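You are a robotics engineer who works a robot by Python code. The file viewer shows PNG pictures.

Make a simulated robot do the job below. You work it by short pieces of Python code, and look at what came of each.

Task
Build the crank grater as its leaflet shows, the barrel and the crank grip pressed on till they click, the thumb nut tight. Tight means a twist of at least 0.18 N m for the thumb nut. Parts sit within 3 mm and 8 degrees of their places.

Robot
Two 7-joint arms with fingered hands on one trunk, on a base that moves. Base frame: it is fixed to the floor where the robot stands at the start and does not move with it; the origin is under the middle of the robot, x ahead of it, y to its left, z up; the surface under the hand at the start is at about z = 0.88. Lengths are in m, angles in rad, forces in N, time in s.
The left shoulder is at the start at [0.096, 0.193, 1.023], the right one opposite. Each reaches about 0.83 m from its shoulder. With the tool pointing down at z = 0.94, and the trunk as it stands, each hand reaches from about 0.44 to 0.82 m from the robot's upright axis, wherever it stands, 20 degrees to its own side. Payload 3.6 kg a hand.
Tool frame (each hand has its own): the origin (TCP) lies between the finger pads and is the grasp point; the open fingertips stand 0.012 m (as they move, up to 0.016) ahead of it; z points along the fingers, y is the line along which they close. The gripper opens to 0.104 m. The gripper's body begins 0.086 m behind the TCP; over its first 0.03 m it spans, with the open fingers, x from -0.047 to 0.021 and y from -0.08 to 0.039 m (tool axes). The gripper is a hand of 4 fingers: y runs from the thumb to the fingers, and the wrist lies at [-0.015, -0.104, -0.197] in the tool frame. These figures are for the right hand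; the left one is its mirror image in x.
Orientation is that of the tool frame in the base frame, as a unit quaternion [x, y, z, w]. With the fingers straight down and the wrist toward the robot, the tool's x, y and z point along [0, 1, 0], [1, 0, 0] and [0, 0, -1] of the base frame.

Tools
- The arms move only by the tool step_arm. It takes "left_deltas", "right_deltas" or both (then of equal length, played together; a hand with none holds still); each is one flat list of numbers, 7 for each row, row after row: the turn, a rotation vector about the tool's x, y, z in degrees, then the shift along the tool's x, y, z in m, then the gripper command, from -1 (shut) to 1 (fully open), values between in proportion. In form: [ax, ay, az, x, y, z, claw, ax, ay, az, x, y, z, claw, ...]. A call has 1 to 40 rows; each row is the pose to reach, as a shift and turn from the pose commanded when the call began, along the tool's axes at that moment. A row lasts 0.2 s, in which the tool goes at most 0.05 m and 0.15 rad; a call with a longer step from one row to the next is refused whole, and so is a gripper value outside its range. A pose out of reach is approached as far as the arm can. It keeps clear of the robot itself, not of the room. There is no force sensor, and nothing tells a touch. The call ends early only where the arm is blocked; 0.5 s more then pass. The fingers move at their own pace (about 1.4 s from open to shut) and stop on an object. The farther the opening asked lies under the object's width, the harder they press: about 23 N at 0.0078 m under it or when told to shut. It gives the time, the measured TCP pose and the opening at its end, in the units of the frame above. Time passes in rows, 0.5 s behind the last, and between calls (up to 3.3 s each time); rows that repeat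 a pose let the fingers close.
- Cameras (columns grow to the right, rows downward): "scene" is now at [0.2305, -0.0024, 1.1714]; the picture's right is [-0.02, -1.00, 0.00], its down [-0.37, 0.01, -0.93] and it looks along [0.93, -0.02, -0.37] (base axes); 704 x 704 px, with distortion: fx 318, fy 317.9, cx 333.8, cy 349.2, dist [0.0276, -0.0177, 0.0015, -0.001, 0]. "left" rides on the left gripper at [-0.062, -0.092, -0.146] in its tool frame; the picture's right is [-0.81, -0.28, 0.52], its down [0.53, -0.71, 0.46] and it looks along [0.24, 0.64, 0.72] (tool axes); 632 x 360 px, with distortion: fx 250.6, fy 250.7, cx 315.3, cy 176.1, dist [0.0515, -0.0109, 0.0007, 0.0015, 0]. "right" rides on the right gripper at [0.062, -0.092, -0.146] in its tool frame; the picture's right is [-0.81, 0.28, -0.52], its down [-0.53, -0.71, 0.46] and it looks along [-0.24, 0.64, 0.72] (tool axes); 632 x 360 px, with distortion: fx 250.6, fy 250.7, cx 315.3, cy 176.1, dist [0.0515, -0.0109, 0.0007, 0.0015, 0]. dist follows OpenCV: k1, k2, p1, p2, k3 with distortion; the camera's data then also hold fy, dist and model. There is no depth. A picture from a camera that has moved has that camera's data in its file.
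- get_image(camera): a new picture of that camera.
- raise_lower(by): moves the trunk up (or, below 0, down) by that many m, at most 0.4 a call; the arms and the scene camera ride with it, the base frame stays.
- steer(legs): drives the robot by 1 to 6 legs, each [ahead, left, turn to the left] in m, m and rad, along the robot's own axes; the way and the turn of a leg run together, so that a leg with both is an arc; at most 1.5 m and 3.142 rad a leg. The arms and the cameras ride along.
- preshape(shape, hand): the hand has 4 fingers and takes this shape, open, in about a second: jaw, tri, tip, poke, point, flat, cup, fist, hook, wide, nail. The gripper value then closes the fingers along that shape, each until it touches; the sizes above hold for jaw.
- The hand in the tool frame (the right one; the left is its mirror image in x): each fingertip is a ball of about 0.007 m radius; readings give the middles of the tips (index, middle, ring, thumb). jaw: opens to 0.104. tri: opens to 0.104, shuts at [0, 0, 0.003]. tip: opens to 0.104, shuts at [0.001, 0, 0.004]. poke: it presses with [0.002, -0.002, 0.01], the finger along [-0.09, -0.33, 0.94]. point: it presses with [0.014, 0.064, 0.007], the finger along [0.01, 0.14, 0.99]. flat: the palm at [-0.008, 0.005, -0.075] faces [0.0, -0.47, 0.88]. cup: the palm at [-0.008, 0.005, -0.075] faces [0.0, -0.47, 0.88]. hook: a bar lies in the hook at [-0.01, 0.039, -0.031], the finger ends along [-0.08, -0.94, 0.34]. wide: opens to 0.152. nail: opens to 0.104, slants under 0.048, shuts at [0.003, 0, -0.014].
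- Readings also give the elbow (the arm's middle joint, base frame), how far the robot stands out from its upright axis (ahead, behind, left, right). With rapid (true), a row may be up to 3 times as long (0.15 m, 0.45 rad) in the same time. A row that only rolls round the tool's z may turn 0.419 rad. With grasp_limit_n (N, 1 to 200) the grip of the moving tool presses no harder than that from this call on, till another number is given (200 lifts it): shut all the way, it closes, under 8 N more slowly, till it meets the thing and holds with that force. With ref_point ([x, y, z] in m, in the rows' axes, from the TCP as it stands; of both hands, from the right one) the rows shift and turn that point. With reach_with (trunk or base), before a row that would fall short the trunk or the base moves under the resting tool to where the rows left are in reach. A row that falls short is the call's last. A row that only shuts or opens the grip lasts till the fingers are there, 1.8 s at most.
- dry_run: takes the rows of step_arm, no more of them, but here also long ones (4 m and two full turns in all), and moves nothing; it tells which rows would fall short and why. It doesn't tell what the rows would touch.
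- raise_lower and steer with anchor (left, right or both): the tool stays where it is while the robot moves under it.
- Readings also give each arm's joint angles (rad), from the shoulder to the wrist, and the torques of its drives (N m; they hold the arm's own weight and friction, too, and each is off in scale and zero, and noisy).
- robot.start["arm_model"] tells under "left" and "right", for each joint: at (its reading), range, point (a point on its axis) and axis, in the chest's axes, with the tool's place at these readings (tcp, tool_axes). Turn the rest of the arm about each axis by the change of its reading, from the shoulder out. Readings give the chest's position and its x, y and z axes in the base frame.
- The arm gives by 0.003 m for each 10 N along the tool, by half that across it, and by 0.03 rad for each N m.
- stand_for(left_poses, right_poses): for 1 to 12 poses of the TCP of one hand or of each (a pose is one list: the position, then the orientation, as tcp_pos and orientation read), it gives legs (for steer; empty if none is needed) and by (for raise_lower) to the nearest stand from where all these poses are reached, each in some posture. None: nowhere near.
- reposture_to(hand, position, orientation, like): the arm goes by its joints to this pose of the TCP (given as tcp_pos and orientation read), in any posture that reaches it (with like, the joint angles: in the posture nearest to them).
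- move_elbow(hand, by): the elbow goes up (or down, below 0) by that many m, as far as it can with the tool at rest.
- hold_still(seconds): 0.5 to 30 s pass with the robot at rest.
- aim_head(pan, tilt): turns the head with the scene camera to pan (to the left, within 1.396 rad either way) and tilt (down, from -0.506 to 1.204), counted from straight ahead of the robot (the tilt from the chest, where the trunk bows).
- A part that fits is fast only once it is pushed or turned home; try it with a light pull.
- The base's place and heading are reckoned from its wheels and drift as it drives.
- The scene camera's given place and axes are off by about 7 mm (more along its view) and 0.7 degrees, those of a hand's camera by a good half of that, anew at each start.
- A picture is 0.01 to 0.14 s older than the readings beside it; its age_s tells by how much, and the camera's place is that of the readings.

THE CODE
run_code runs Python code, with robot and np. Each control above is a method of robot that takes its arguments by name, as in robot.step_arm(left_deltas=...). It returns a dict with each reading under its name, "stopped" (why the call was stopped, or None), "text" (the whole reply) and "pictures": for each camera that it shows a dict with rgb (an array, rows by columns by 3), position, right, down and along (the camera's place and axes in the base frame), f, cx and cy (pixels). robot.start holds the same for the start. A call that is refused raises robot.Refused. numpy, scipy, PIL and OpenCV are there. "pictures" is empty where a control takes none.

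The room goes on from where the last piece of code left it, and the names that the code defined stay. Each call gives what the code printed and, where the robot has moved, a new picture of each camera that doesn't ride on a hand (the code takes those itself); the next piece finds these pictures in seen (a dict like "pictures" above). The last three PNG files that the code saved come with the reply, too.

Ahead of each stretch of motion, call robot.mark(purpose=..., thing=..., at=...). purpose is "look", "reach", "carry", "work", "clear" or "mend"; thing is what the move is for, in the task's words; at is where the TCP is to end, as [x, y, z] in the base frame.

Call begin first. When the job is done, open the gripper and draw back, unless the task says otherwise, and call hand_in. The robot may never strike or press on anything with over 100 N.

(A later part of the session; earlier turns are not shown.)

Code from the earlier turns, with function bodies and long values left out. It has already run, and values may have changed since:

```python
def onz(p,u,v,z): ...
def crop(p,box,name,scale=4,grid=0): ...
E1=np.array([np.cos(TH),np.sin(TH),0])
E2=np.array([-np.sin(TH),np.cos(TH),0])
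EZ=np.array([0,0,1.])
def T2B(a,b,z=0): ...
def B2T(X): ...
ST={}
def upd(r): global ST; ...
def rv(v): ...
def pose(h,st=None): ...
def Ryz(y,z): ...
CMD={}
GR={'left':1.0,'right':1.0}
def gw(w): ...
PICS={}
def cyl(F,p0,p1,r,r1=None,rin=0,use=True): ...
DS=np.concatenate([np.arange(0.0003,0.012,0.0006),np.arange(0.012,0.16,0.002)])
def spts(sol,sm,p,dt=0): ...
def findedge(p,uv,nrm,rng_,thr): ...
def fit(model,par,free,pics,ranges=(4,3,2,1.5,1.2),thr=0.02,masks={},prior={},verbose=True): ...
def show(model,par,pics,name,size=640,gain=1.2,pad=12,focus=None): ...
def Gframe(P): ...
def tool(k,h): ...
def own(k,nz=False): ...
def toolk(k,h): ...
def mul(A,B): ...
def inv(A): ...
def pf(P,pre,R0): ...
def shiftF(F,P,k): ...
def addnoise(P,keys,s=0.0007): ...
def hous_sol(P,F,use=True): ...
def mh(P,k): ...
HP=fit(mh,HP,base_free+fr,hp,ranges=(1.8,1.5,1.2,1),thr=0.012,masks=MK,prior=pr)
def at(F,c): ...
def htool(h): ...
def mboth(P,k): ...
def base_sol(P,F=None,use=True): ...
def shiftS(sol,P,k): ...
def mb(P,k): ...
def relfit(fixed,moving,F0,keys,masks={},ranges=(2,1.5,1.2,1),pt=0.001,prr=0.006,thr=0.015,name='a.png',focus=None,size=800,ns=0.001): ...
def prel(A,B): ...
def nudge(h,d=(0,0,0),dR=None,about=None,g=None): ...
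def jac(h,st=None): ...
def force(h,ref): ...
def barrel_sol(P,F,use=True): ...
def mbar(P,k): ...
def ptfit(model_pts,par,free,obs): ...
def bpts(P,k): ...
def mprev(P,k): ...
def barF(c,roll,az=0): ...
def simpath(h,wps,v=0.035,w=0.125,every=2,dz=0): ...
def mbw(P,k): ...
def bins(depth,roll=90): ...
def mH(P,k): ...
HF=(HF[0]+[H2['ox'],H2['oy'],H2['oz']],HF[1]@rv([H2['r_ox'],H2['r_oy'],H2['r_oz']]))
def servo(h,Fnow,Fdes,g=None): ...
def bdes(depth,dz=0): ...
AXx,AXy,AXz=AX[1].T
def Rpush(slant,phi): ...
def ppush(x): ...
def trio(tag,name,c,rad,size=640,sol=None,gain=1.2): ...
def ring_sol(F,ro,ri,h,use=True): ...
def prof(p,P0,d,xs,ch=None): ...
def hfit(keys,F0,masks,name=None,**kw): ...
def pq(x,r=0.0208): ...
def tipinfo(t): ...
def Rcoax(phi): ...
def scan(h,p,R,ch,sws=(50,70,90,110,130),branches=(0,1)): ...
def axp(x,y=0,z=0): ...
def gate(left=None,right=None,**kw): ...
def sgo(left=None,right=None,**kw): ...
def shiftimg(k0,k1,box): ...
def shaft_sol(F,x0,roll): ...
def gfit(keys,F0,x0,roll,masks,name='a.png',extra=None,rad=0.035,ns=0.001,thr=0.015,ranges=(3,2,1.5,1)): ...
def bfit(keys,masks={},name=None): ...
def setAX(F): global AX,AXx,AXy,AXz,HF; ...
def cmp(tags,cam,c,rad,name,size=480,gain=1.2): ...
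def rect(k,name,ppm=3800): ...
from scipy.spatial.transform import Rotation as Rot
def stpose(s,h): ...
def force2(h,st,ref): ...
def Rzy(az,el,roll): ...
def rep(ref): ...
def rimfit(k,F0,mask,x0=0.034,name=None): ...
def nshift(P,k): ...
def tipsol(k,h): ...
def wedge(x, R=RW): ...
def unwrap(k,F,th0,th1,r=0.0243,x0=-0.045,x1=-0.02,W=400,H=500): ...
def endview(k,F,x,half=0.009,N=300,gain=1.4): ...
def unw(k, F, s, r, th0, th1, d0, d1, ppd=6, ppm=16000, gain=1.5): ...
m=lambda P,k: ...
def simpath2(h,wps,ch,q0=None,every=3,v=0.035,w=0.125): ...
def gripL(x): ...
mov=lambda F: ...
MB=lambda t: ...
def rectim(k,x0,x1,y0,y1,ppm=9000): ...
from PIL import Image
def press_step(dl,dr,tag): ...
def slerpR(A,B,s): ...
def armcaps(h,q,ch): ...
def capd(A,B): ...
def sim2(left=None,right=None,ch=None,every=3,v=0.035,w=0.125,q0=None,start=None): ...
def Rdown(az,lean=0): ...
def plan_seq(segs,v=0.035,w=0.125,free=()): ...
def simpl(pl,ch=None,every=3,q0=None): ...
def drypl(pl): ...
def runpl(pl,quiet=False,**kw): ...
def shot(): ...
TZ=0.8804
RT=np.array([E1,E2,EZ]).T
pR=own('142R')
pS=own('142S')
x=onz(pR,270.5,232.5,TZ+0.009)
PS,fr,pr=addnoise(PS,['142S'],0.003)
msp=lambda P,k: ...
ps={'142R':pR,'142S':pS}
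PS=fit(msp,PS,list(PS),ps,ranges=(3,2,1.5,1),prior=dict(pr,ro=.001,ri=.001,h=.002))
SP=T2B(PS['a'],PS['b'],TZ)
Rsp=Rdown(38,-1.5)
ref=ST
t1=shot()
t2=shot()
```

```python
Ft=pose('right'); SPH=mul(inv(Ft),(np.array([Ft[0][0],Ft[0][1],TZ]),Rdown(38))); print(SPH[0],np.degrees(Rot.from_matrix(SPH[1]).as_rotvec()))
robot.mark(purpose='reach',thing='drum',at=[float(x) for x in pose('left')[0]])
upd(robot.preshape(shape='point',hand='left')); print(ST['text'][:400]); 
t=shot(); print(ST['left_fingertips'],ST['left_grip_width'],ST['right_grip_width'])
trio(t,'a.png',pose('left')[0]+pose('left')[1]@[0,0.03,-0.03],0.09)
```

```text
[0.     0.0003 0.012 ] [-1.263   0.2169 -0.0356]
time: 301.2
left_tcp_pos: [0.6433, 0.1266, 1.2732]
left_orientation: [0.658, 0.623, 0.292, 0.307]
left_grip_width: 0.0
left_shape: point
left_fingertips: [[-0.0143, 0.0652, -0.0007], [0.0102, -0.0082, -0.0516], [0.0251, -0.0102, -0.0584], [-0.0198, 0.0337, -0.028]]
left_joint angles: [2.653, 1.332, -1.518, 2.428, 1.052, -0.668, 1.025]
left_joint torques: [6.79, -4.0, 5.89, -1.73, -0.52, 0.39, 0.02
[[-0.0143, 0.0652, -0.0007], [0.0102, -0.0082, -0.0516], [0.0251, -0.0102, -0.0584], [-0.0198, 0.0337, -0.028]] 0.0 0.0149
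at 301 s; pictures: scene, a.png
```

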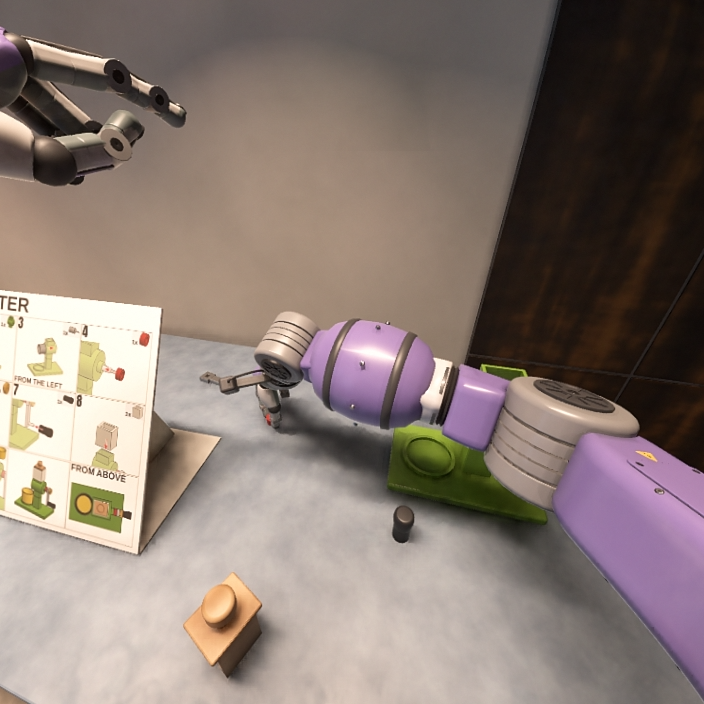

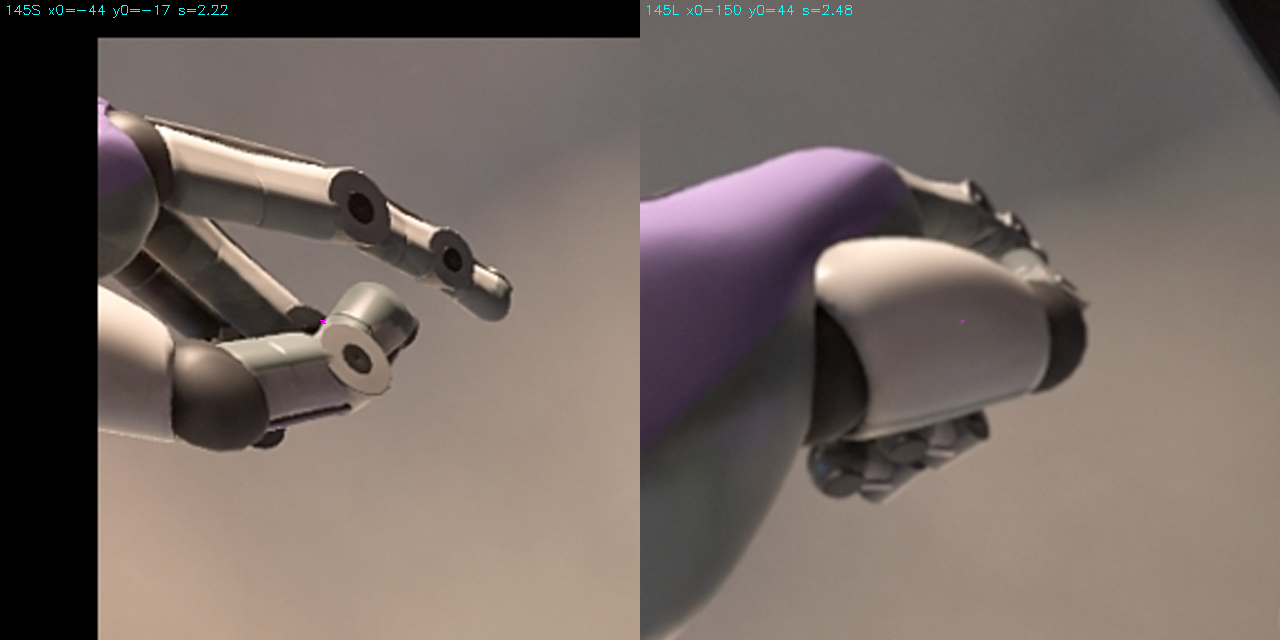

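```python
TIPL=np.array([-0.0143,0.0652,-0.0007]); RLp=Rdown(-20,3)
def lfing(dz,x=0.0,y=-0.001,R=None):
    R=RLp if R is None else R
    return (axp(x,y,0.0323+dz)-R@TIPL,R,GR['left'])
def held(H,x,phi,dy=0,dz=0):
    p,R=mul((axp(x,dy,dz),Rcoax(phi)),inv(H)); return (p,R,-1)
PHI=-100
pr0,Rr0=CMD['right']; fin=held(SPH,0.094,PHI); pl0,Rl0=CMD['left']
Ra=Rdown(10)
segs=[dict(right=[(pr0+EZ*0.02,Rr0,-1,0.012),(pr0+EZ*0.10-E2*0.03,Rr0,-1),(T2B(0.375,0.40,1.075),Rdown(22),-1),(T2B(0.36,0.27,1.105),slerpR(Ra,fin[1],0.12),-1)]),
      dict(right=[(axp(0.06,0,0.085),slerpR(Ra,fin[1],0.40),-1),(axp(0.118,0,0.04),slerpR(Ra,fin[1],0.75),-1)],left=[(T2B(0.25,0.42,1.21),slerpR(Rl0,RLp,0.5),GR['left'])]),
      dict(right=[(fin[0]+AXx*0.012,fin[1],-1),(*fin,0.01)],left=[lfing(0.06),lfing(0.032)],ease=True)]
pl=plan_seq(segs); q=simpl(pl,every=2); print(GR); drypl(pl)
```

```text
0  | l [0.2  0.56 1.27] [ 2.6  1.3 -1.5  2.4  1.  -0.7  1. ] e0.000 elb[-0.21  0.82  1.22] leaf 0.134 | r [0.39 0.57 0.9 ] [ 1.8  0.2 -1.4  1.3 -2.3  1.2 -2.4] e0.000 elb[0.24 0.22 1.09] leaf 0.069 | arms 0.123
2  | l [0.2  0.56 1.27] [ 2.6  1.3 -1.5  2.4  1.  -0.7  1. ] e0.000 elb[-0.21  0.82  1.22] leaf 0.134 | r [0.39 0.56 0.95] [ 1.9  0.2 -1.3  1.4 -2.2  1.3 -2.4] e0.000 elb[0.25 0.21 1.11] leaf 0.073 | arms 0.093
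4  | l [0.2  0.56 1.27] [ 2.6  1.3 -1.5  2.4  1.  -0.7  1. ] e0.000 elb[-0.21  0.82  1.22] leaf 0.134 | r [0.39 0.52 1.  ] [ 1.9  0.3 -1.3  1.5 -2.2  1.4 -2.3] e0.000 elb[0.25 0.17 1.14] leaf 0.103 | arms 0.081
6  | l [0.2  0.56 1.27] [ 2.6  1.3 -1.5  2.4  1.  -0.7  1. ] e0.000 elb[-0.21  0.82  1.22] leaf 0.134 | r [0.38 0.46 1.04] [ 2.   0.5 -1.2  1.7 -2.1  1.5 -2.2] e0.000 elb[0.25 0.13 1.15] leaf 0.155 | arms 0.084
8  | l [0.2  0.56 1.27] [ 2.6  1.3 -1.5  2.4  1.  -0.7  1. ] e0.000 elb[-0.21  0.82  1.22] leaf 0.134 | r [0.38 0.4  1.07] [ 2.   0.6 -1.2  1.8 -2.1  1.6 -2.1] e0.000 elb[0.25 0.08 1.16] leaf 0.210 | arms 0.102
10  | l [0.2  0.56 1.27] [ 2.6  1.3 -1.5  2.4  1.  -0.7  1. ] e0.000 elb[-0.21  0.82  1.22] leaf 0.134 | r [0.37 0.34 1.09] [ 2.   0.8 -1.1  1.9 -2.   1.7 -2. ] e0.000 elb[0.23 0.03 1.17] leaf 0.270 | arms 0.150
12  | l [0.2  0.56 1.27] [ 2.6  1.3 -1.5  2.4  1.  -0.7  1. ] e0.000 elb[-0.21  0.82  1.22] leaf 0.134 | r [0.36 0.27 1.1 ] [ 2.   1.  -1.   1.9 -1.8  1.8 -1.9] e0.000 elb[ 0.21 -0.01  1.17] leaf 0.335 | arms 0.210
14  | l [0.21 0.54 1.26] [ 2.7  1.2 -1.5  2.4  1.  -0.7  1.1] e0.000 elb[-0.18  0.82  1.24] leaf 0.136 | r [0.36 0.23 1.1 ] [ 2.   1.1 -1.   1.9 -1.7  1.8 -1.8] e0.000 elb[ 0.19 -0.04  1.17] leaf 0.385 | arms 0.242
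16  | l [0.22 0.51 1.25] [ 2.7  1.1 -1.5  2.4  1.1 -0.8  1.1] e0.000 elb[-0.15  0.81  1.26] leaf 0.143 | r [0.36 0.2  1.1 ] [ 1.9  1.2 -0.9  1.8 -1.6  1.8 -1.8] e0.000 elb[ 0.17 -0.07  1.16] leaf 0.421 | arms 0.265
18  | l [0.22 0.49 1.24] [ 2.7  1.  -1.5  2.4  1.1 -0.9  1.2] e0.000 elb[-0.12  0.8   1.27] leaf 0.153 | r [0.36 0.17 1.1 ] [ 1.9  1.3 -0.9  1.7 -1.4  1.8 -1.7] e0.000 elb[ 0.15 -0.09  1.16] leaf 0.451 | arms 0.265
20  | l [0.23 0.47 1.23] [ 2.7  0.9 -1.6  2.3  1.1 -0.9  1.2] e0.000 elb[-0.1   0.78  1.29] leaf 0.166 | r [0.36 0.15 1.08] [ 1.8  1.3 -0.9  1.6 -1.3  1.7 -1.7] e0.000 elb[ 0.13 -0.1   1.16] leaf 0.470 | arms 0.265
22  | l [0.24 0.44 1.22] [ 2.7  0.8 -1.6  2.3  1.2 -1.   1.2] e0.000 elb[-0.07  0.77  1.3 ] leaf 0.181 | r [0.36 0.13 1.07] [ 1.7  1.4 -0.9  1.6 -1.2  1.7 -1.6] e0.000 elb[ 0.12 -0.11  1.16] leaf 0.488 | arms 0.257
24  | l [0.25 0.42 1.21] [ 2.7  0.7 -1.6  2.2  1.2 -1.   1.2] e0.000 elb[-0.05  0.75  1.32] leaf 0.199 | r [0.36 0.11 1.06] [ 1.7  1.5 -1.   1.5 -1.   1.6 -1.5] e0.000 elb[ 0.1  -0.12  1.16] leaf 0.506 | arms 0.243
26  | l [0.26 0.38 1.18] [ 2.7  0.5 -1.6  2.1  1.2 -1.   1.2] e0.000 elb[-0.01  0.71  1.33] leaf 0.222 | r [0.35 0.11 1.05] [ 1.6  1.5 -1.   1.5 -0.9  1.5 -1.5] e0.000 elb[ 0.09 -0.13  1.16] leaf 0.507 | arms 0.218
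28  | l [0.28 0.33 1.15] [ 2.6  0.3 -1.6  1.9  1.3 -1.   1.2] e0.000 elb[0.04 0.65 1.33] leaf 0.224 | r [0.35 0.11 1.03] [ 1.5  1.5 -1.1  1.5 -0.7  1.4 -1.4] e0.000 elb[ 0.08 -0.13  1.16] leaf 0.509 | arms 0.184
30  | l [0.3  0.27 1.11] [ 2.6  0.1 -1.6  1.7  1.4 -1.1  1.1] e0.000 elb[0.08 0.59 1.31] leaf 0.205 | r [0.35 0.12 1.02] [ 1.5  1.6 -1.1  1.5 -0.6  1.4 -1.4] e0.000 elb[ 0.08 -0.14  1.16] leaf 0.508 | arms 0.122
32  | l [0.3  0.27 1.08] [ 2.5  0.  -1.7  1.7  1.4 -1.1  1.1] e0.000 elb[0.09 0.59 1.3 ] leaf 0.191 | r [0.35 0.13 1.02] [ 1.5  1.6 -1.1  1.5 -0.6  1.3 -1.4] e0.000 elb[ 0.08 -0.13  1.16] leaf 0.499 | arms 0.094
{'left': -1.0, 'right': -1.0}
at 301 s; pictures: scene
```

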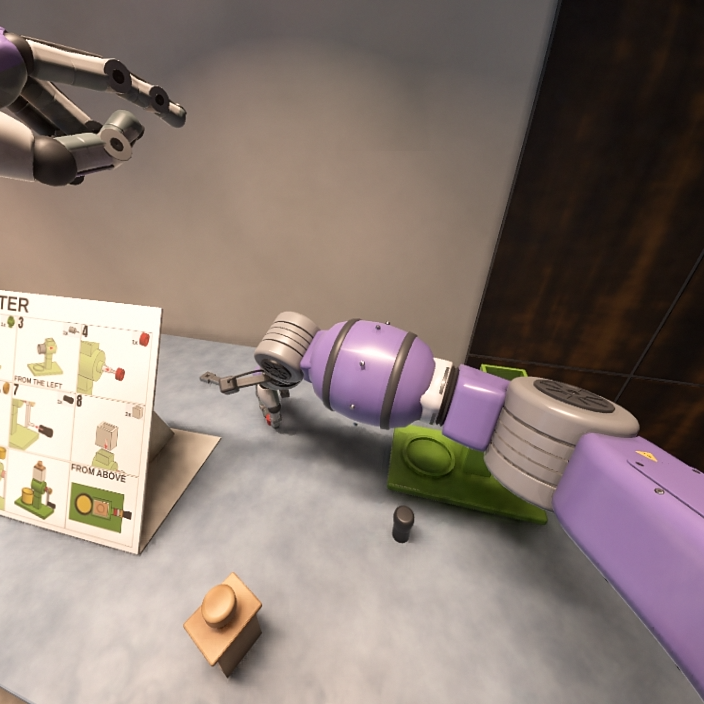

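```python
robot.mark(purpose='carry',thing='spacer',at=[float(x) for x in held(SPH,0.051,PHI)[0]])
runpl(pl,grasp_limit_n=10)
t=shot(); print(t,ST['right_fingertips']); refA=ST
def spF(k): return mul(stpose(PICS[k]['st'],'right'),SPH)
def spsol(F): return [cyl(F,[0,0,0],[0,0,-PS['h']],PS['ro'],rin=PS['ri'])]
trio(t,'a.png',axp(0.07),0.06,sol=hous_sol(HP,HF)+shaft_sol(HF,0.0355,0)+spsol(spF(t+'R')))
for k,n in((t+'L','l.png'),(t+'R','r.png')):
    im=Image.fromarray(PICS[k]['rgb']); im=im.resize((im.width*2,im.height*2),Image.LANCZOS); im.save(n)
```

```text
left T [0.2987 0.2679 1.0787] cmd-meas mm [ 0.1 -0.7 -0.7] 0.38deg w 0.0961 q [2.466, 0.037, -1.637, 1.702, 1.346, -1.105, 1.122] elb [0.091 0.589 1.288] leaf 0.238
right T [0.353  0.1241 1.0181] cmd-meas mm [ 2.   1.8 -0.9] 0.28deg w 0.0148 q [1.375, 1.552, -1.028, 1.525, -0.593, 1.337, -1.372] elb [ 0.076 -0.136  1.159] leaf 0.726
146 [[0.0094, 0.0142, 0.0028], [-0.0095, 0.0144, 0.0038], [-0.0255, -0.0041, -0.0656], [0.0007, -0.017, 0.0032]]
at 308 s; pictures: scene, a.png, l.png, r.png
```

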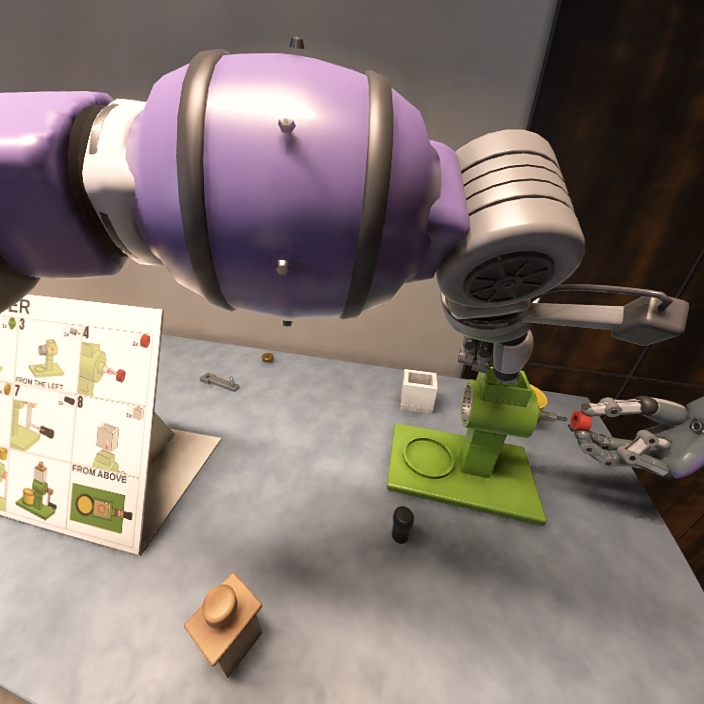

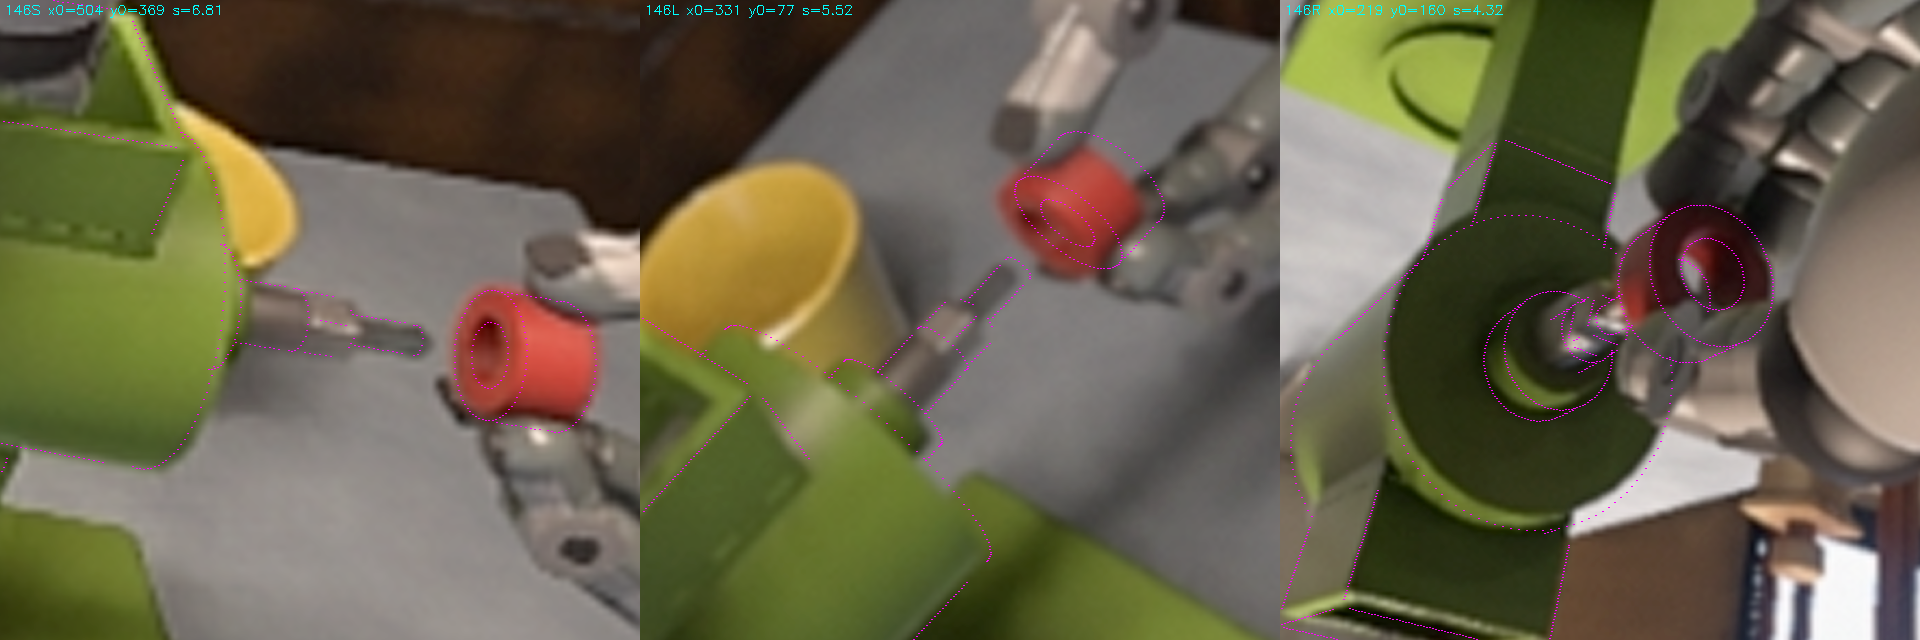

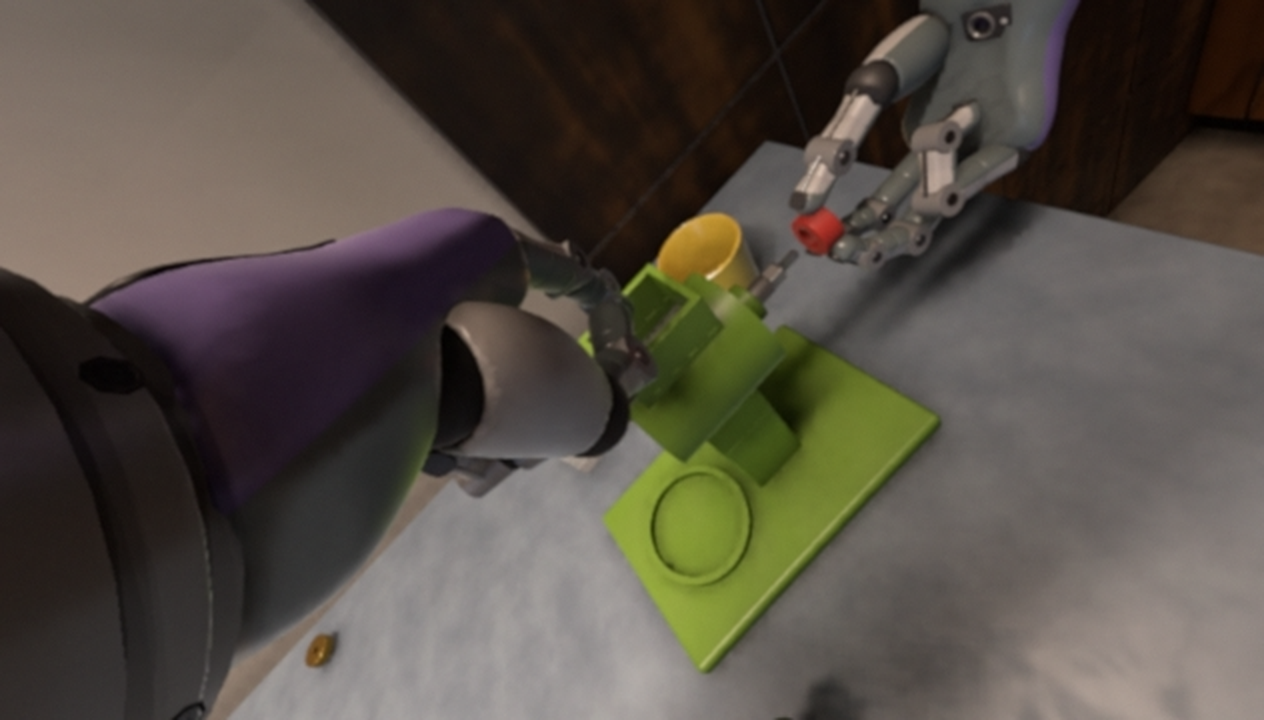

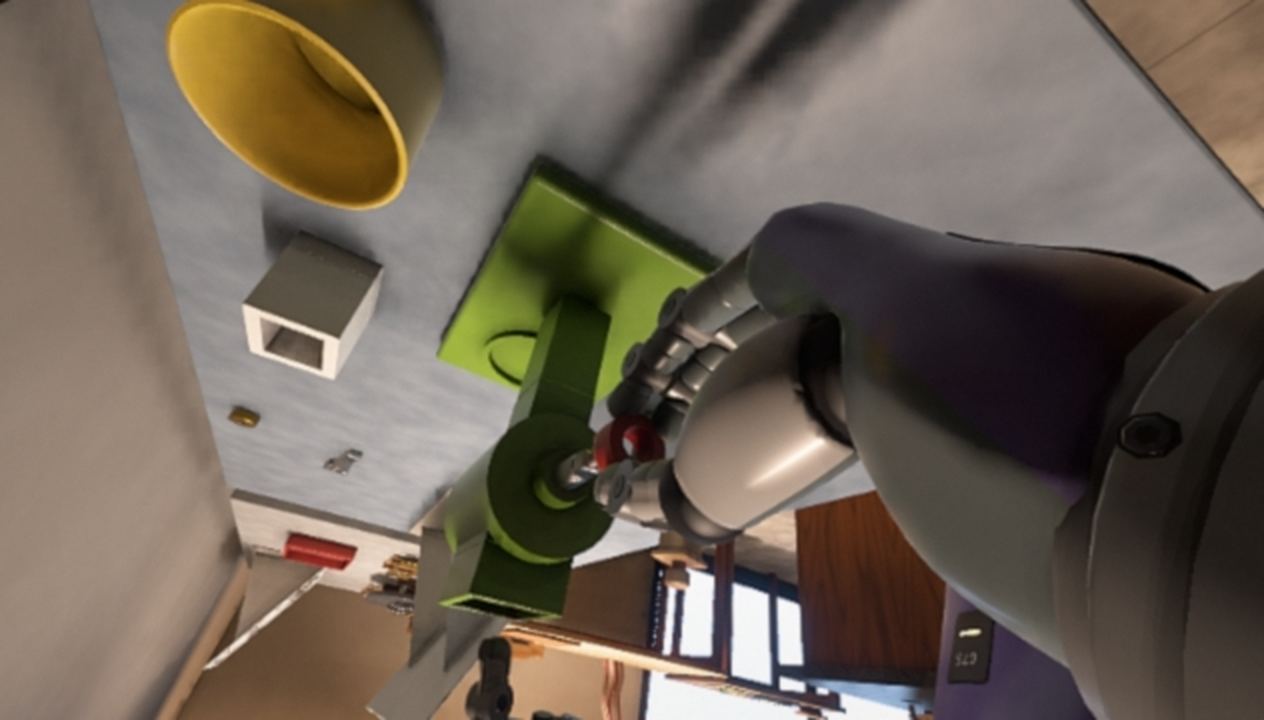

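```python
print(ST['left_fingertips'],ST['left_shape'],ST['left_grip_width'])
print({n:globals()[n] for n in ['LO','RH2','RH3','RO','RB','SG']})
crop(own(t+'L'),(350,80,450,180),'a.png',scale=9,grid=10); crop(own(t+'R'),(250,185,350,285),'b.png',scale=9,grid=10); crop(own(t+'S'),(520,385,610,455),'c.png',scale=10,grid=10)
```

```text
[[-0.0142, 0.0613, -0.0003], [0.0102, -0.0068, -0.0583], [0.0254, -0.0091, -0.0627], [-0.0177, 0.032, -0.0268]] point 0.0961
{'LO': [[(0, 100), (250, 100), (280, 200), (335, 255), (362, 310), (355, 330), (0, 360)]], 'RH2': [[(632, 120), (410, 98), (322, 150), (345, 190), (286, 255), (283, 285), (330, 320), (632, 360)]], 'RH3': [[(632, 120), (410, 60), (335, 100), (345, 200), (330, 250), (270, 280), (270, 340), (632, 360)]], 'RO': [[(632, 120), (410, 60), (335, 100), (345, 200), (320, 250), (270, 280), (265, 340), (632, 360)]], 'RB': [[(632, 120), (410, 60), (335, 100), (310, 175), (325, 200), (345, 205), (345, 235), (290, 235), (285, 290), (632, 360)]], 'SG': [[(380, 350), (418, 370), (418, 381), (400, 382), (398, 400), (418, 402), (420, 418), (380, 425)], [(535, 380), (704, 380), (704, 470), (530, 470)]]}
at 308 s; pictures: a.png, b.png, c.png
```

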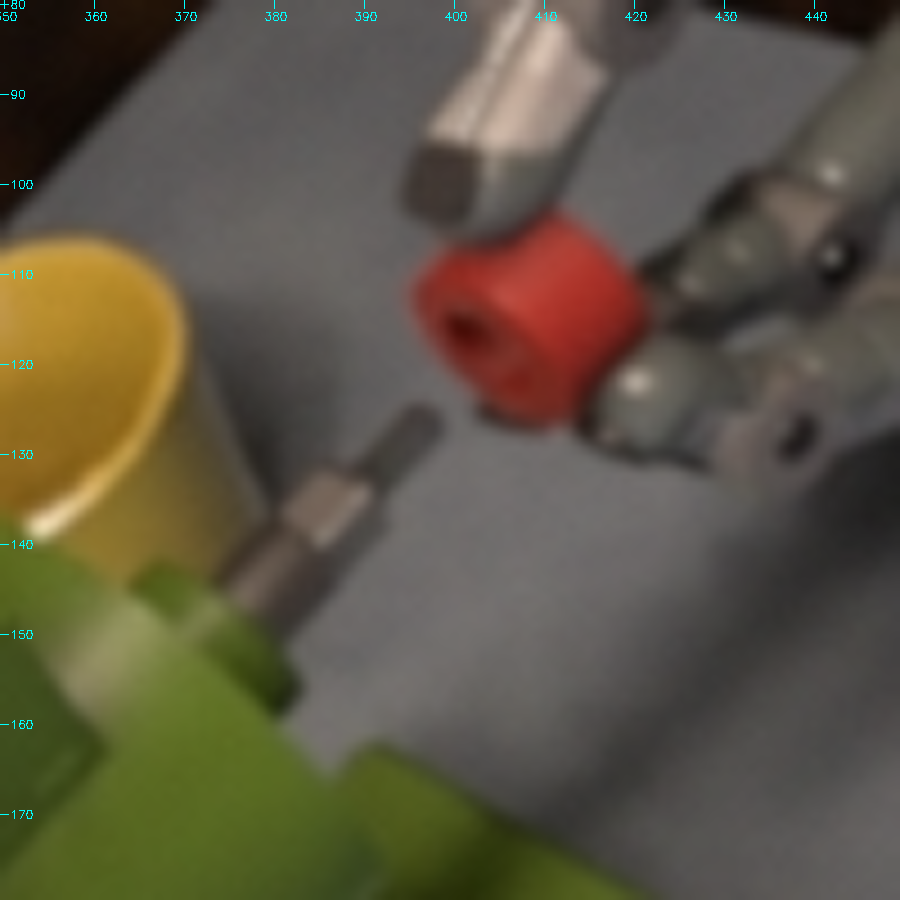

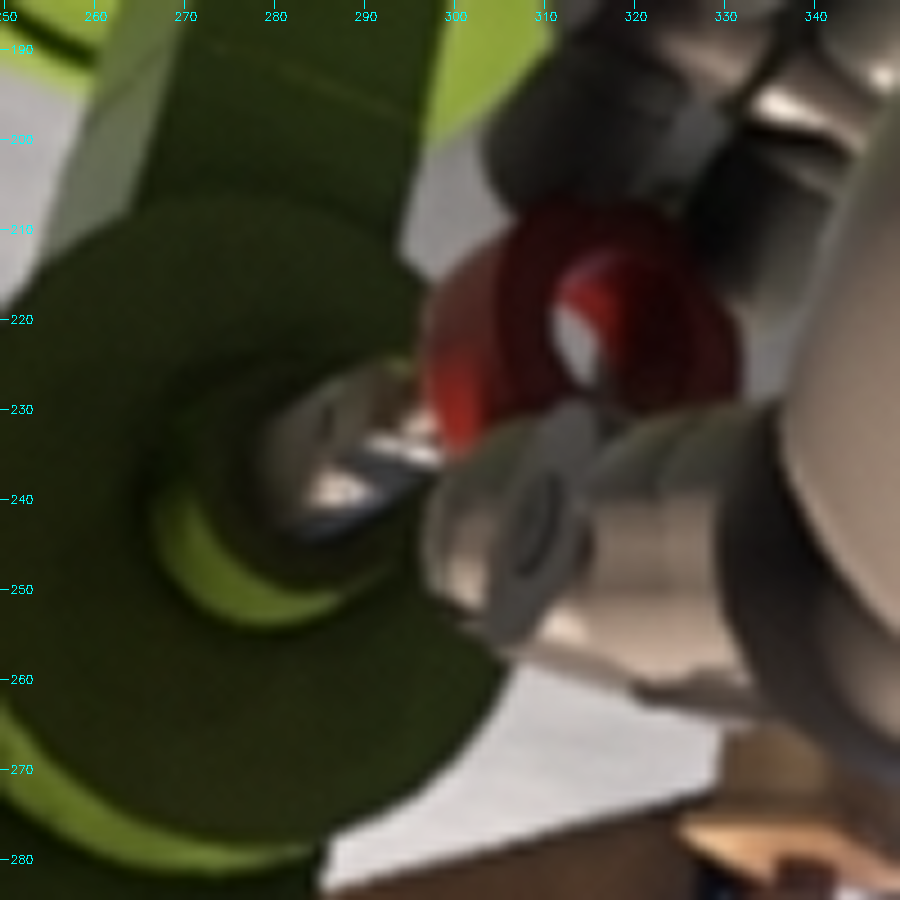

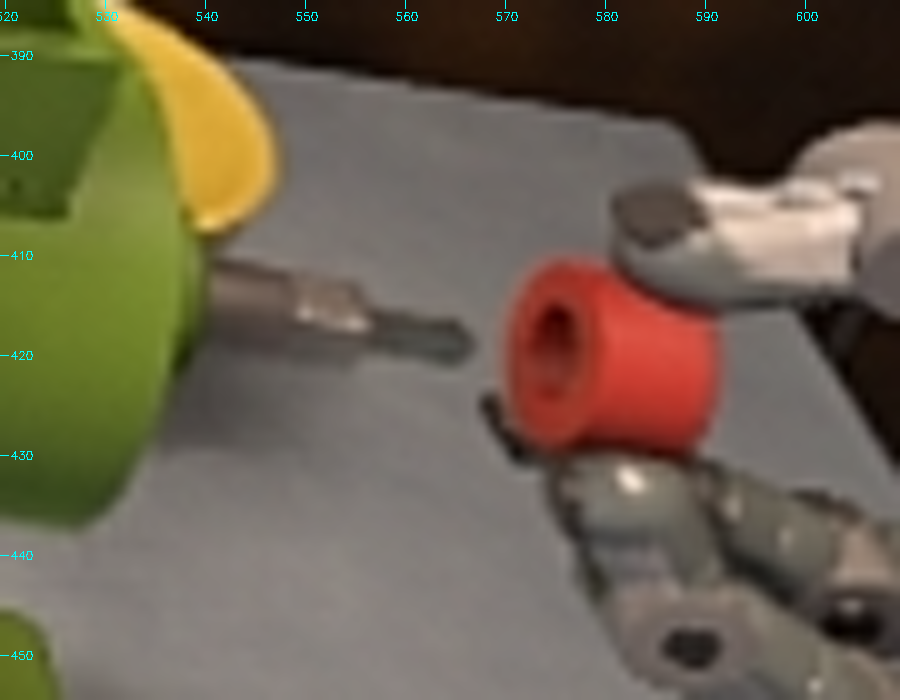

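```python
TIPL=np.array([-0.0142,0.0613,-0.0003])
def ccyl(a,b,r):
    a=np.array(a);b=np.array(b); d=(b-a)/np.linalg.norm(b-a); return cyl((a,Ryz(np.cross(d,[.3,.5,.8]),d)),[0,0,0],[0,0,np.linalg.norm(b-a)],r,use=False)
def fingsol(k,h='right'):
    st=PICS[k]['st']; F=toolk(k,h) if PICS[k]['cam']==h else stpose(st,h); W=lambda x:F[0]+F[1]@np.array(x); T=np.array(st[h+'_fingertips']); out=[]
    if st[h+'_shape']=='point':
        d=np.array([0,.1,.99]); out+=[ccyl(W(T[0]+.008*d),W(T[0]-.09*d),.011),ccyl(W(T[3]+[0,.008,0]),W([-.025,.01,-.025]),.013),ccyl(W([-.025,.015,-.015]),W([-.01,-.02,-.1]),.022)]; return out
    d=np.array([0,.25,.97]); t=T[3]; out+=[ccyl(W(t+.008*d),W(t-.015*d),.009),ccyl(W(t-.012*d),W(t-.045*d),.0125),ccyl(W(t-.04*d),W([0,-.03,-.105]),.021)]
    for t in T[:2]:
        d=np.array([0,-.55,.835]); out+=[ccyl(W(t+.008*d),W(t-.012*d),.009),ccyl(W(t-.010*d),W(t-.04*d),.0105),ccyl(W(t-.038*d),W([t[0],.05,-.085]),.012)]
    return out
print(DS)
SH=dict(x0=0.0355,r_roll=0.0,sy=0.,sz=-0.0004)
def shaftF(F,P): return (F[0]+F[1]@np.array([0,P['sy'],P['sz']]),F[1])
def jfit(t,moving=None,F0=None,cams='SLR',extra=None,name='a.png',focus=None,rad=0.04,pt=0.0015,prr=0.01,ranges=(4,3,2,1.5,1),masks={},ph=0.001,ns=0.002,proll=0.15,upd_=True,px0=0.001):
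    keys=[t+c for c in cams]; P=dict(ox=0.,oy=0.,oz=0.,r_ox=0.,r_oy=0.,r_oz=0.,**SH)
    pr=dict(ox=ph,oy=ph,oz=ph/2,r_ox=.004,r_oy=.006,r_oz=.012,x0=px0,r_roll=proll,sy=.0003,sz=.0003)
    if moving:
        P.update({'m'+a:0. for a in 'xyz'}); P.update({'r_m'+a:0. for a in 'xyz'}); pr.update({'m'+a:pt for a in 'xyz'}); pr.update({'r_m'+a:(prr[i] if np.ndim(prr) else prr) for i,a in enumerate('xyz')})
    P,fr,p2=addnoise(P,keys,ns); pr.update(p2)
    FH=lambda P:(HF[0]+[P['ox'],P['oy'],P['oz']],HF[1]@rv([P['r_ox'],P['r_oy'],P['r_oz']]))
    FM=lambda P:(F0[0]+np.array([P['mx'],P['my'],P['mz']]),F0[1]@rv([P['r_mx'],P['r_my'],P['r_mz']]))
    occ={k:fingsol(k,'right')+fingsol(k,'left') for k in keys}
    def m(P,k):
        F=FH(P); s=hous_sol(HP,F)+shaft_sol(shaftF(F,P),P['x0'],P['r_roll'])
        if extra: s+=extra(F,P)
        if moving: s+=moving(FM(P))
        return shiftS(s+occ[k],P,k)
    ps={k:own(k) for k in keys}
    P=fit(m,P,list(P),ps,ranges=ranges,masks=masks,prior=pr,thr=0.015)
    if name: show(m,P,ps,name,focus=(axp(0.075) if focus is None else focus,rad))
    F=FH(P); FS=at(shaftF(F,P),[0,0,HP['ah']])
    if moving:
        M=FM(P); loc=FS[1].T@(M[0]-FS[0]); ax=FS[1].T@M[1][:,2]; yy=FS[1].T@M[1][:,1]
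        print('part in shaft frame mm',np.round(loc*1000,2),'axis tilt y,z deg',np.round(np.degrees(-ax[1:]*np.sign(-ax[0])),2),'phi %.1f'%np.degrees(np.arctan2(yy[2],yy[1])))
        return F,FS,M,P
    return F,FS,None,P
F,FS,M,P=jfit(t,spsol,spF(t+'R'),masks={t+'S':[[(565,423),(572,423),(577,432),(565,432)]]})
```

```text
[0.0003 0.0009 0.0015 0.0021 0.0027 0.0033 0.0039 0.0045 0.0051 0.0057 0.0063 0.0069 0.0075 0.0081 0.0087 0.0093 0.0099 0.0105 0.0111 0.0117 0.012
 0.014  0.016  0.018  0.02   0.022  0.024  0.026  0.028  0.03   0.032  0.034  0.036  0.038  0.04   0.042  0.044  0.046  0.048  0.05   0.052  0.054
 0.056  0.058  0.06   0.062  0.064  0.066  0.068  0.07   0.072  0.074  0.076  0.078  0.08   0.082  0.084  0.086  0.088  0.09   0.092  0.094  0.096
 0.098  0.1    0.102  0.104  0.106  0.108  0.11   0.112  0.114  0.116  0.118  0.12   0.122  0.124  0.126  0.128  0.13   0.132  0.134  0.136  0.138
 0.14   0.142  0.144  0.146  0.148  0.15   0.152  0.154  0.156  0.158 ]
ox=0.76(0.69)  oy=-0.78(0.68)  oz=-0.48(0.44)  r_ox=0.15(0.12)  r_oy=-0.47(0.10)  r_oz=0.13(0.12)  x0=34.77(0.26)  r_roll=9.87(3.28)  sy=-0.08(0.19)  sz=-0.31(0.17)  mx=-0.35(0.71)  my=1.79(0.70)  mz=1.07(0.49)  r_mx=-0.03(0.54)  r_my=0.47(0.51)  r_mz=0.00(0.57)  n_146Sx=0.63(0.91)  n_146Sy=-1.42(0.69)  n_146Sz=-0.73(0.69)  n_146Lx=2.25(0.77)  n_146Ly=1.12(0.68)  n_146Lz=-2.25(0.64)  n_146Rx=-0.47(0.70)  n_146Ry=0.35(0.74)  n_146Rz=-2.75(0.45)
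    146S 269 / 280 med 0.31    146L 217 / 228 med 0.34    146R 349 / 359 med 0.25
part in shaft frame mm [93.57 -2.59  1.99] axis tilt y,z deg [-0.37 -0.51] phi -100.1
at 308 s; pictures: a.png
```

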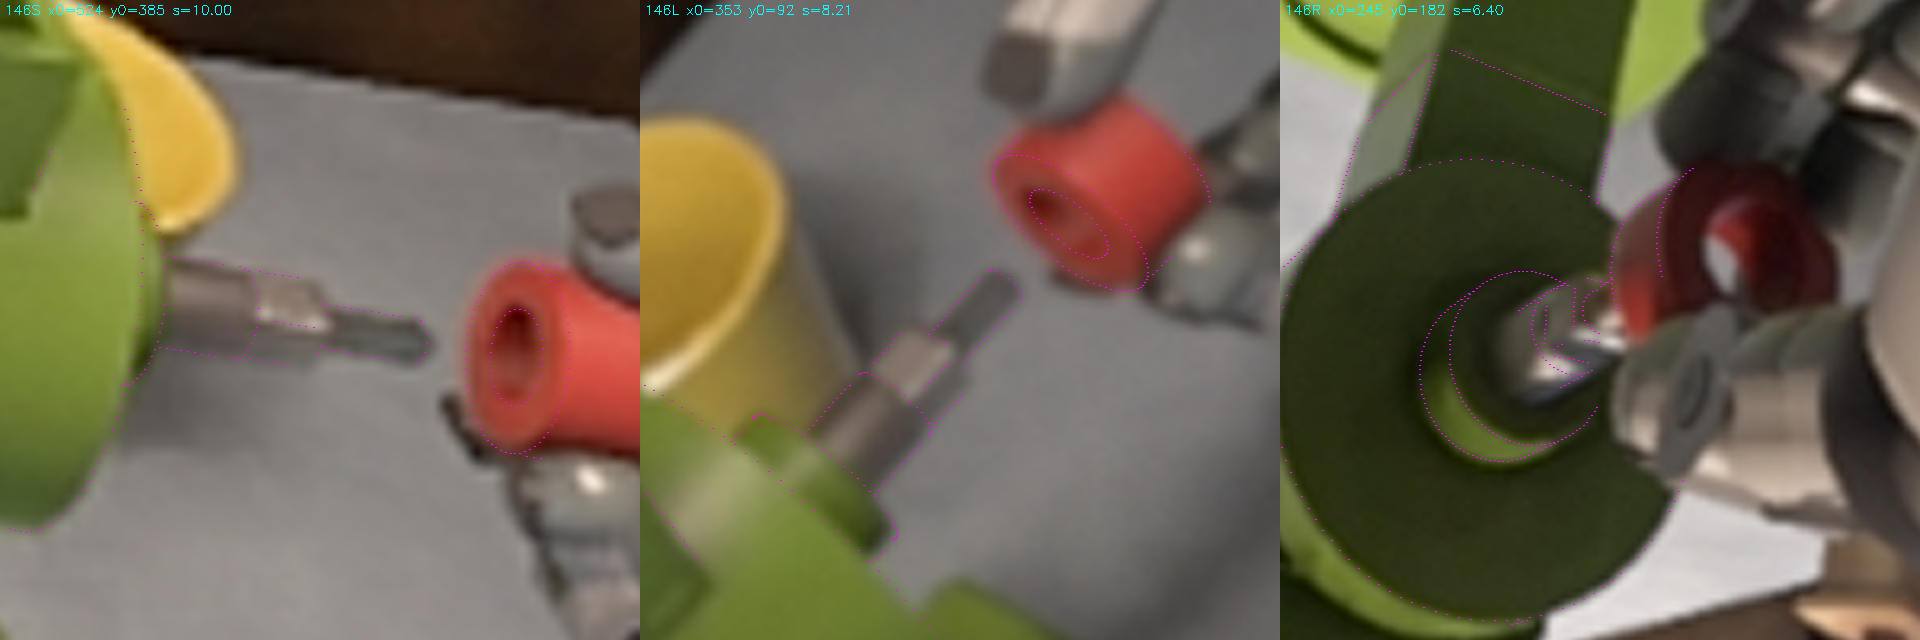

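```python
RM24=[[(295,238),(299,232),(312,228),(335,228),(339,205),(344,190),(400,98),(632,100),(632,360),(345,276),(305,259),(296,250)],[(302,200),(309,186),(345,140),(400,98),(345,224),(333,224),(325,210),(307,210)]]
_fing=fingsol
def fingsol(k,h='right'):
    return [] if (PICS[k]['cam']==h=='right') else _fing(k,h)
F,FS,M,P=jfit(t,spsol,spF(t+'R'),masks={t+'S':[[(565,423),(572,423),(577,432),(565,432)]],t+'R':RM24})
show(lambda P_,k:shiftS(hous_sol(HP,F)+tipsol(k,'left')[:1],P,k),{}, {k:own(k) for k in [t+'S',t+'L',t+'R']},'b.png',focus=(axp(0,0,0.055),0.045))
```

```text
ox=0.79(0.69)  oy=-0.74(0.68)  oz=-0.45(0.44)  r_ox=0.17(0.12)  r_oy=-0.49(0.10)  r_oz=0.14(0.12)  x0=34.72(0.25)  r_roll=10.43(3.17)  sy=-0.15(0.18)  sz=-0.34(0.17)  mx=-0.32(0.71)  my=1.55(0.70)  mz=0.77(0.47)  r_mx=0.02(0.50)  r_my=0.35(0.48)  r_mz=0.00(0.57)  n_146Sx=0.50(0.90)  n_146Sy=-1.42(0.69)  n_146Sz=-0.60(0.68)  n_146Lx=2.52(0.76)  n_146Ly=1.10(0.68)  n_146Lz=-2.42(0.62)  n_146Rx=-0.42(0.70)  n_146Ry=0.11(0.73)  n_146Rz=-2.76(0.45)
    146S 269 / 281 med 0.30    146L 213 / 228 med 0.34    146R 384 / 462 med 0.26
part in shaft frame mm [93.86 -2.58  1.66] axis tilt y,z deg [-0.27 -0.6 ] phi -100.1
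at 308 s; pictures: a.png, b.png
```

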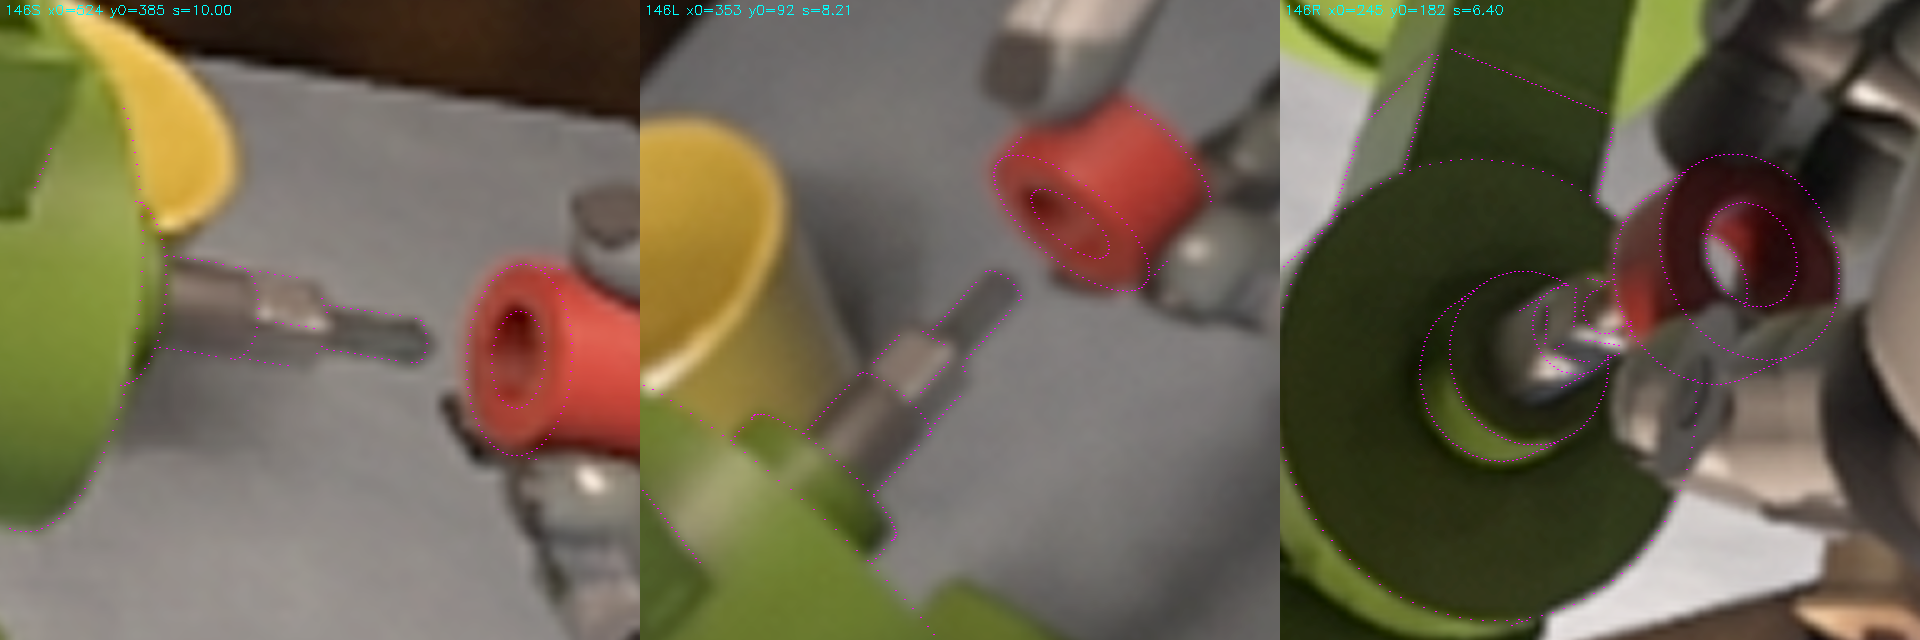

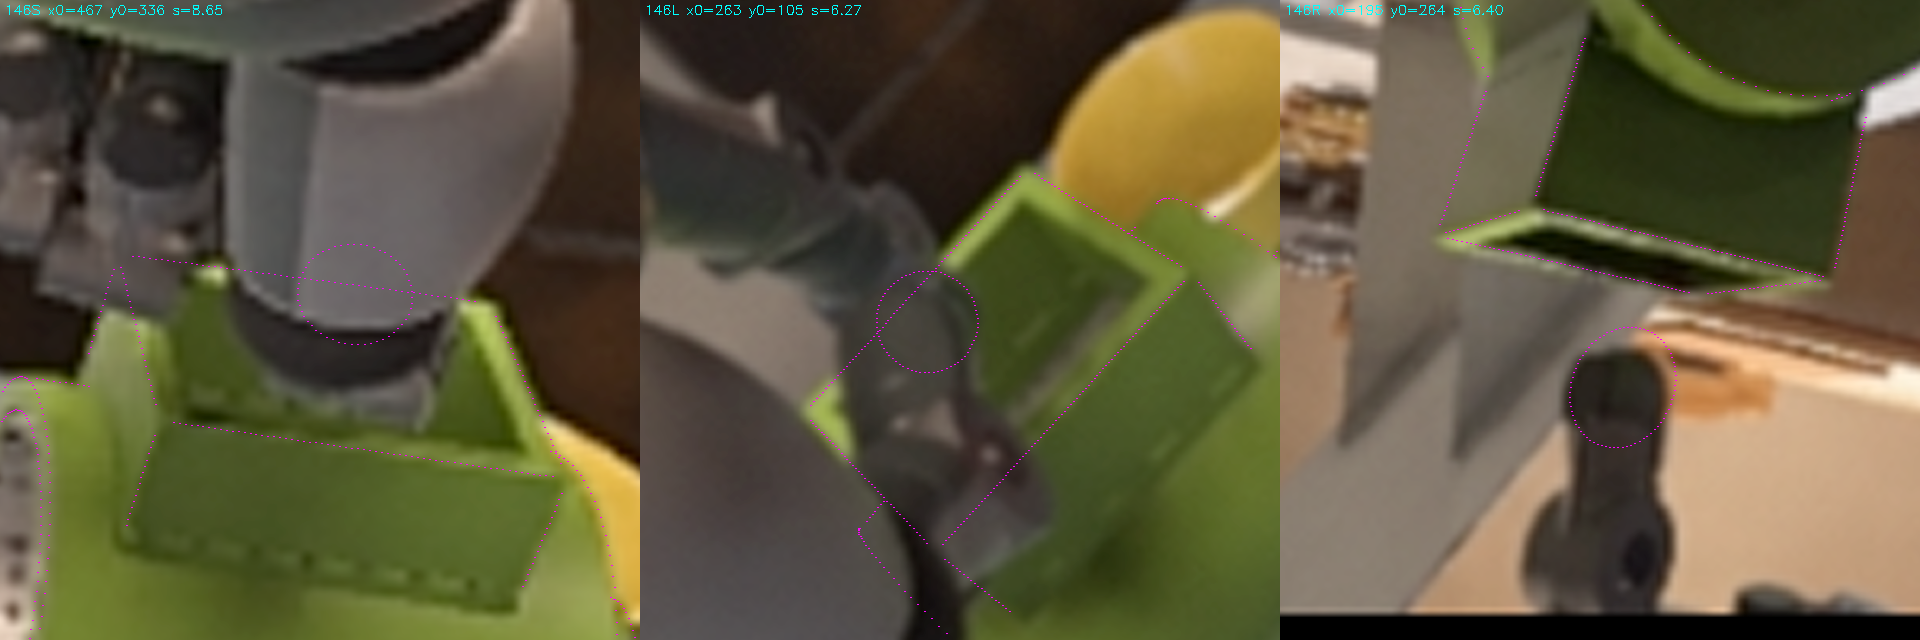

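```python
RLp=CMD['left'][1]
pR_,RR_=CMD['right']
d=AXy*0.0016-AXz*0.0013
segs=[dict(left=[(*lfing(0.012),0.012),(*lfing(0.0),0.006)],right=[(pR_+d-AXx*0.006,RR_,-1),(pR_+d-AXx*0.018,RR_,-1)],ease=True)]
runpl(plan_seq(segs),grasp_limit_n=10)
t=shot(); print(t,force2('left',ST,refA),force2('right',ST,refA),ST['left_fingertips'])
SH.update(x0=P['x0'],r_roll=P['r_roll'])
SPH2=mul(inv(stpose(PICS['146R']['st'],'right')),M)
def spF(k): return mul(stpose(PICS[k]['st'],'right'),SPH2)
F,FS,M,P=jfit(t,spsol,spF(t+'R'),masks={t+'R':RM24})
show(lambda P_,k:shiftS(hous_sol(HP,F)+tipsol(k,'left')[:1],P,k),{}, {k:own(k) for k in [t+'S',t+'L',t+'R']},'b.png',focus=(axp(0,0,0.055),0.045))
```

```text
left T [0.3023 0.266  1.0478] cmd-meas mm [ 0.  -0.  -1.2] 0.38deg w 0.0961 q [2.44, 0.023, -1.695, 1.714, 1.286, -1.058, 1.169] elb [0.097 0.588 1.275] leaf 0.226
right T [0.3554 0.142  1.017 ] cmd-meas mm [ 1.3  1.8 -1. ] 0.17deg w 0.0148 q [1.384, 1.534, -1.014, 1.566, -0.616, 1.3, -1.323] elb [ 0.08  -0.133  1.154] leaf 0.707
147 [ 0.8 -0.3 -1.3] [ 0.5  1.4 -0.8] [[-0.0142, 0.0613, -0.0003], [0.0102, -0.0068, -0.0583], [0.0254, -0.0091, -0.0627], [-0.0177, 0.032, -0.0268]]
ox=0.82(0.68)  oy=-0.72(0.68)  oz=-0.29(0.44)  r_ox=0.18(0.11)  r_oy=-0.36(0.10)  r_oz=0.23(0.11)  x0=35.12(0.24)  r_roll=11.95(3.40)  sy=-0.02(0.18)  sz=-0.49(0.19)  mx=-1.07(0.71)  my=-0.02(0.69)  mz=-0.14(0.47)  r_mx=0.14(0.51)  r_my=0.36(0.48)  r_mz=-0.00(0.57)  n_147Sx=0.31(0.90)  n_147Sy=-1.31(0.69)  n_147Sz=-0.66(0.68)  n_147Lx=1.50(0.75)  n_147Ly=-0.60(0.68)  n_147Lz=-2.03(0.55)  n_147Rx=-0.43(0.70)  n_147Ry=-1.01(0.72)  n_147Rz=-2.25(0.46)
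    147S 260 / 264 med 0.31    147L 220 / 232 med 0.35    147R 350 / 444 med 0.25
part in shaft frame mm [75.55 -1.51  0.64] axis tilt y,z deg [-0.9  -0.53] phi -100.1
at 310 s; pictures: scene, a.png, b.png
```

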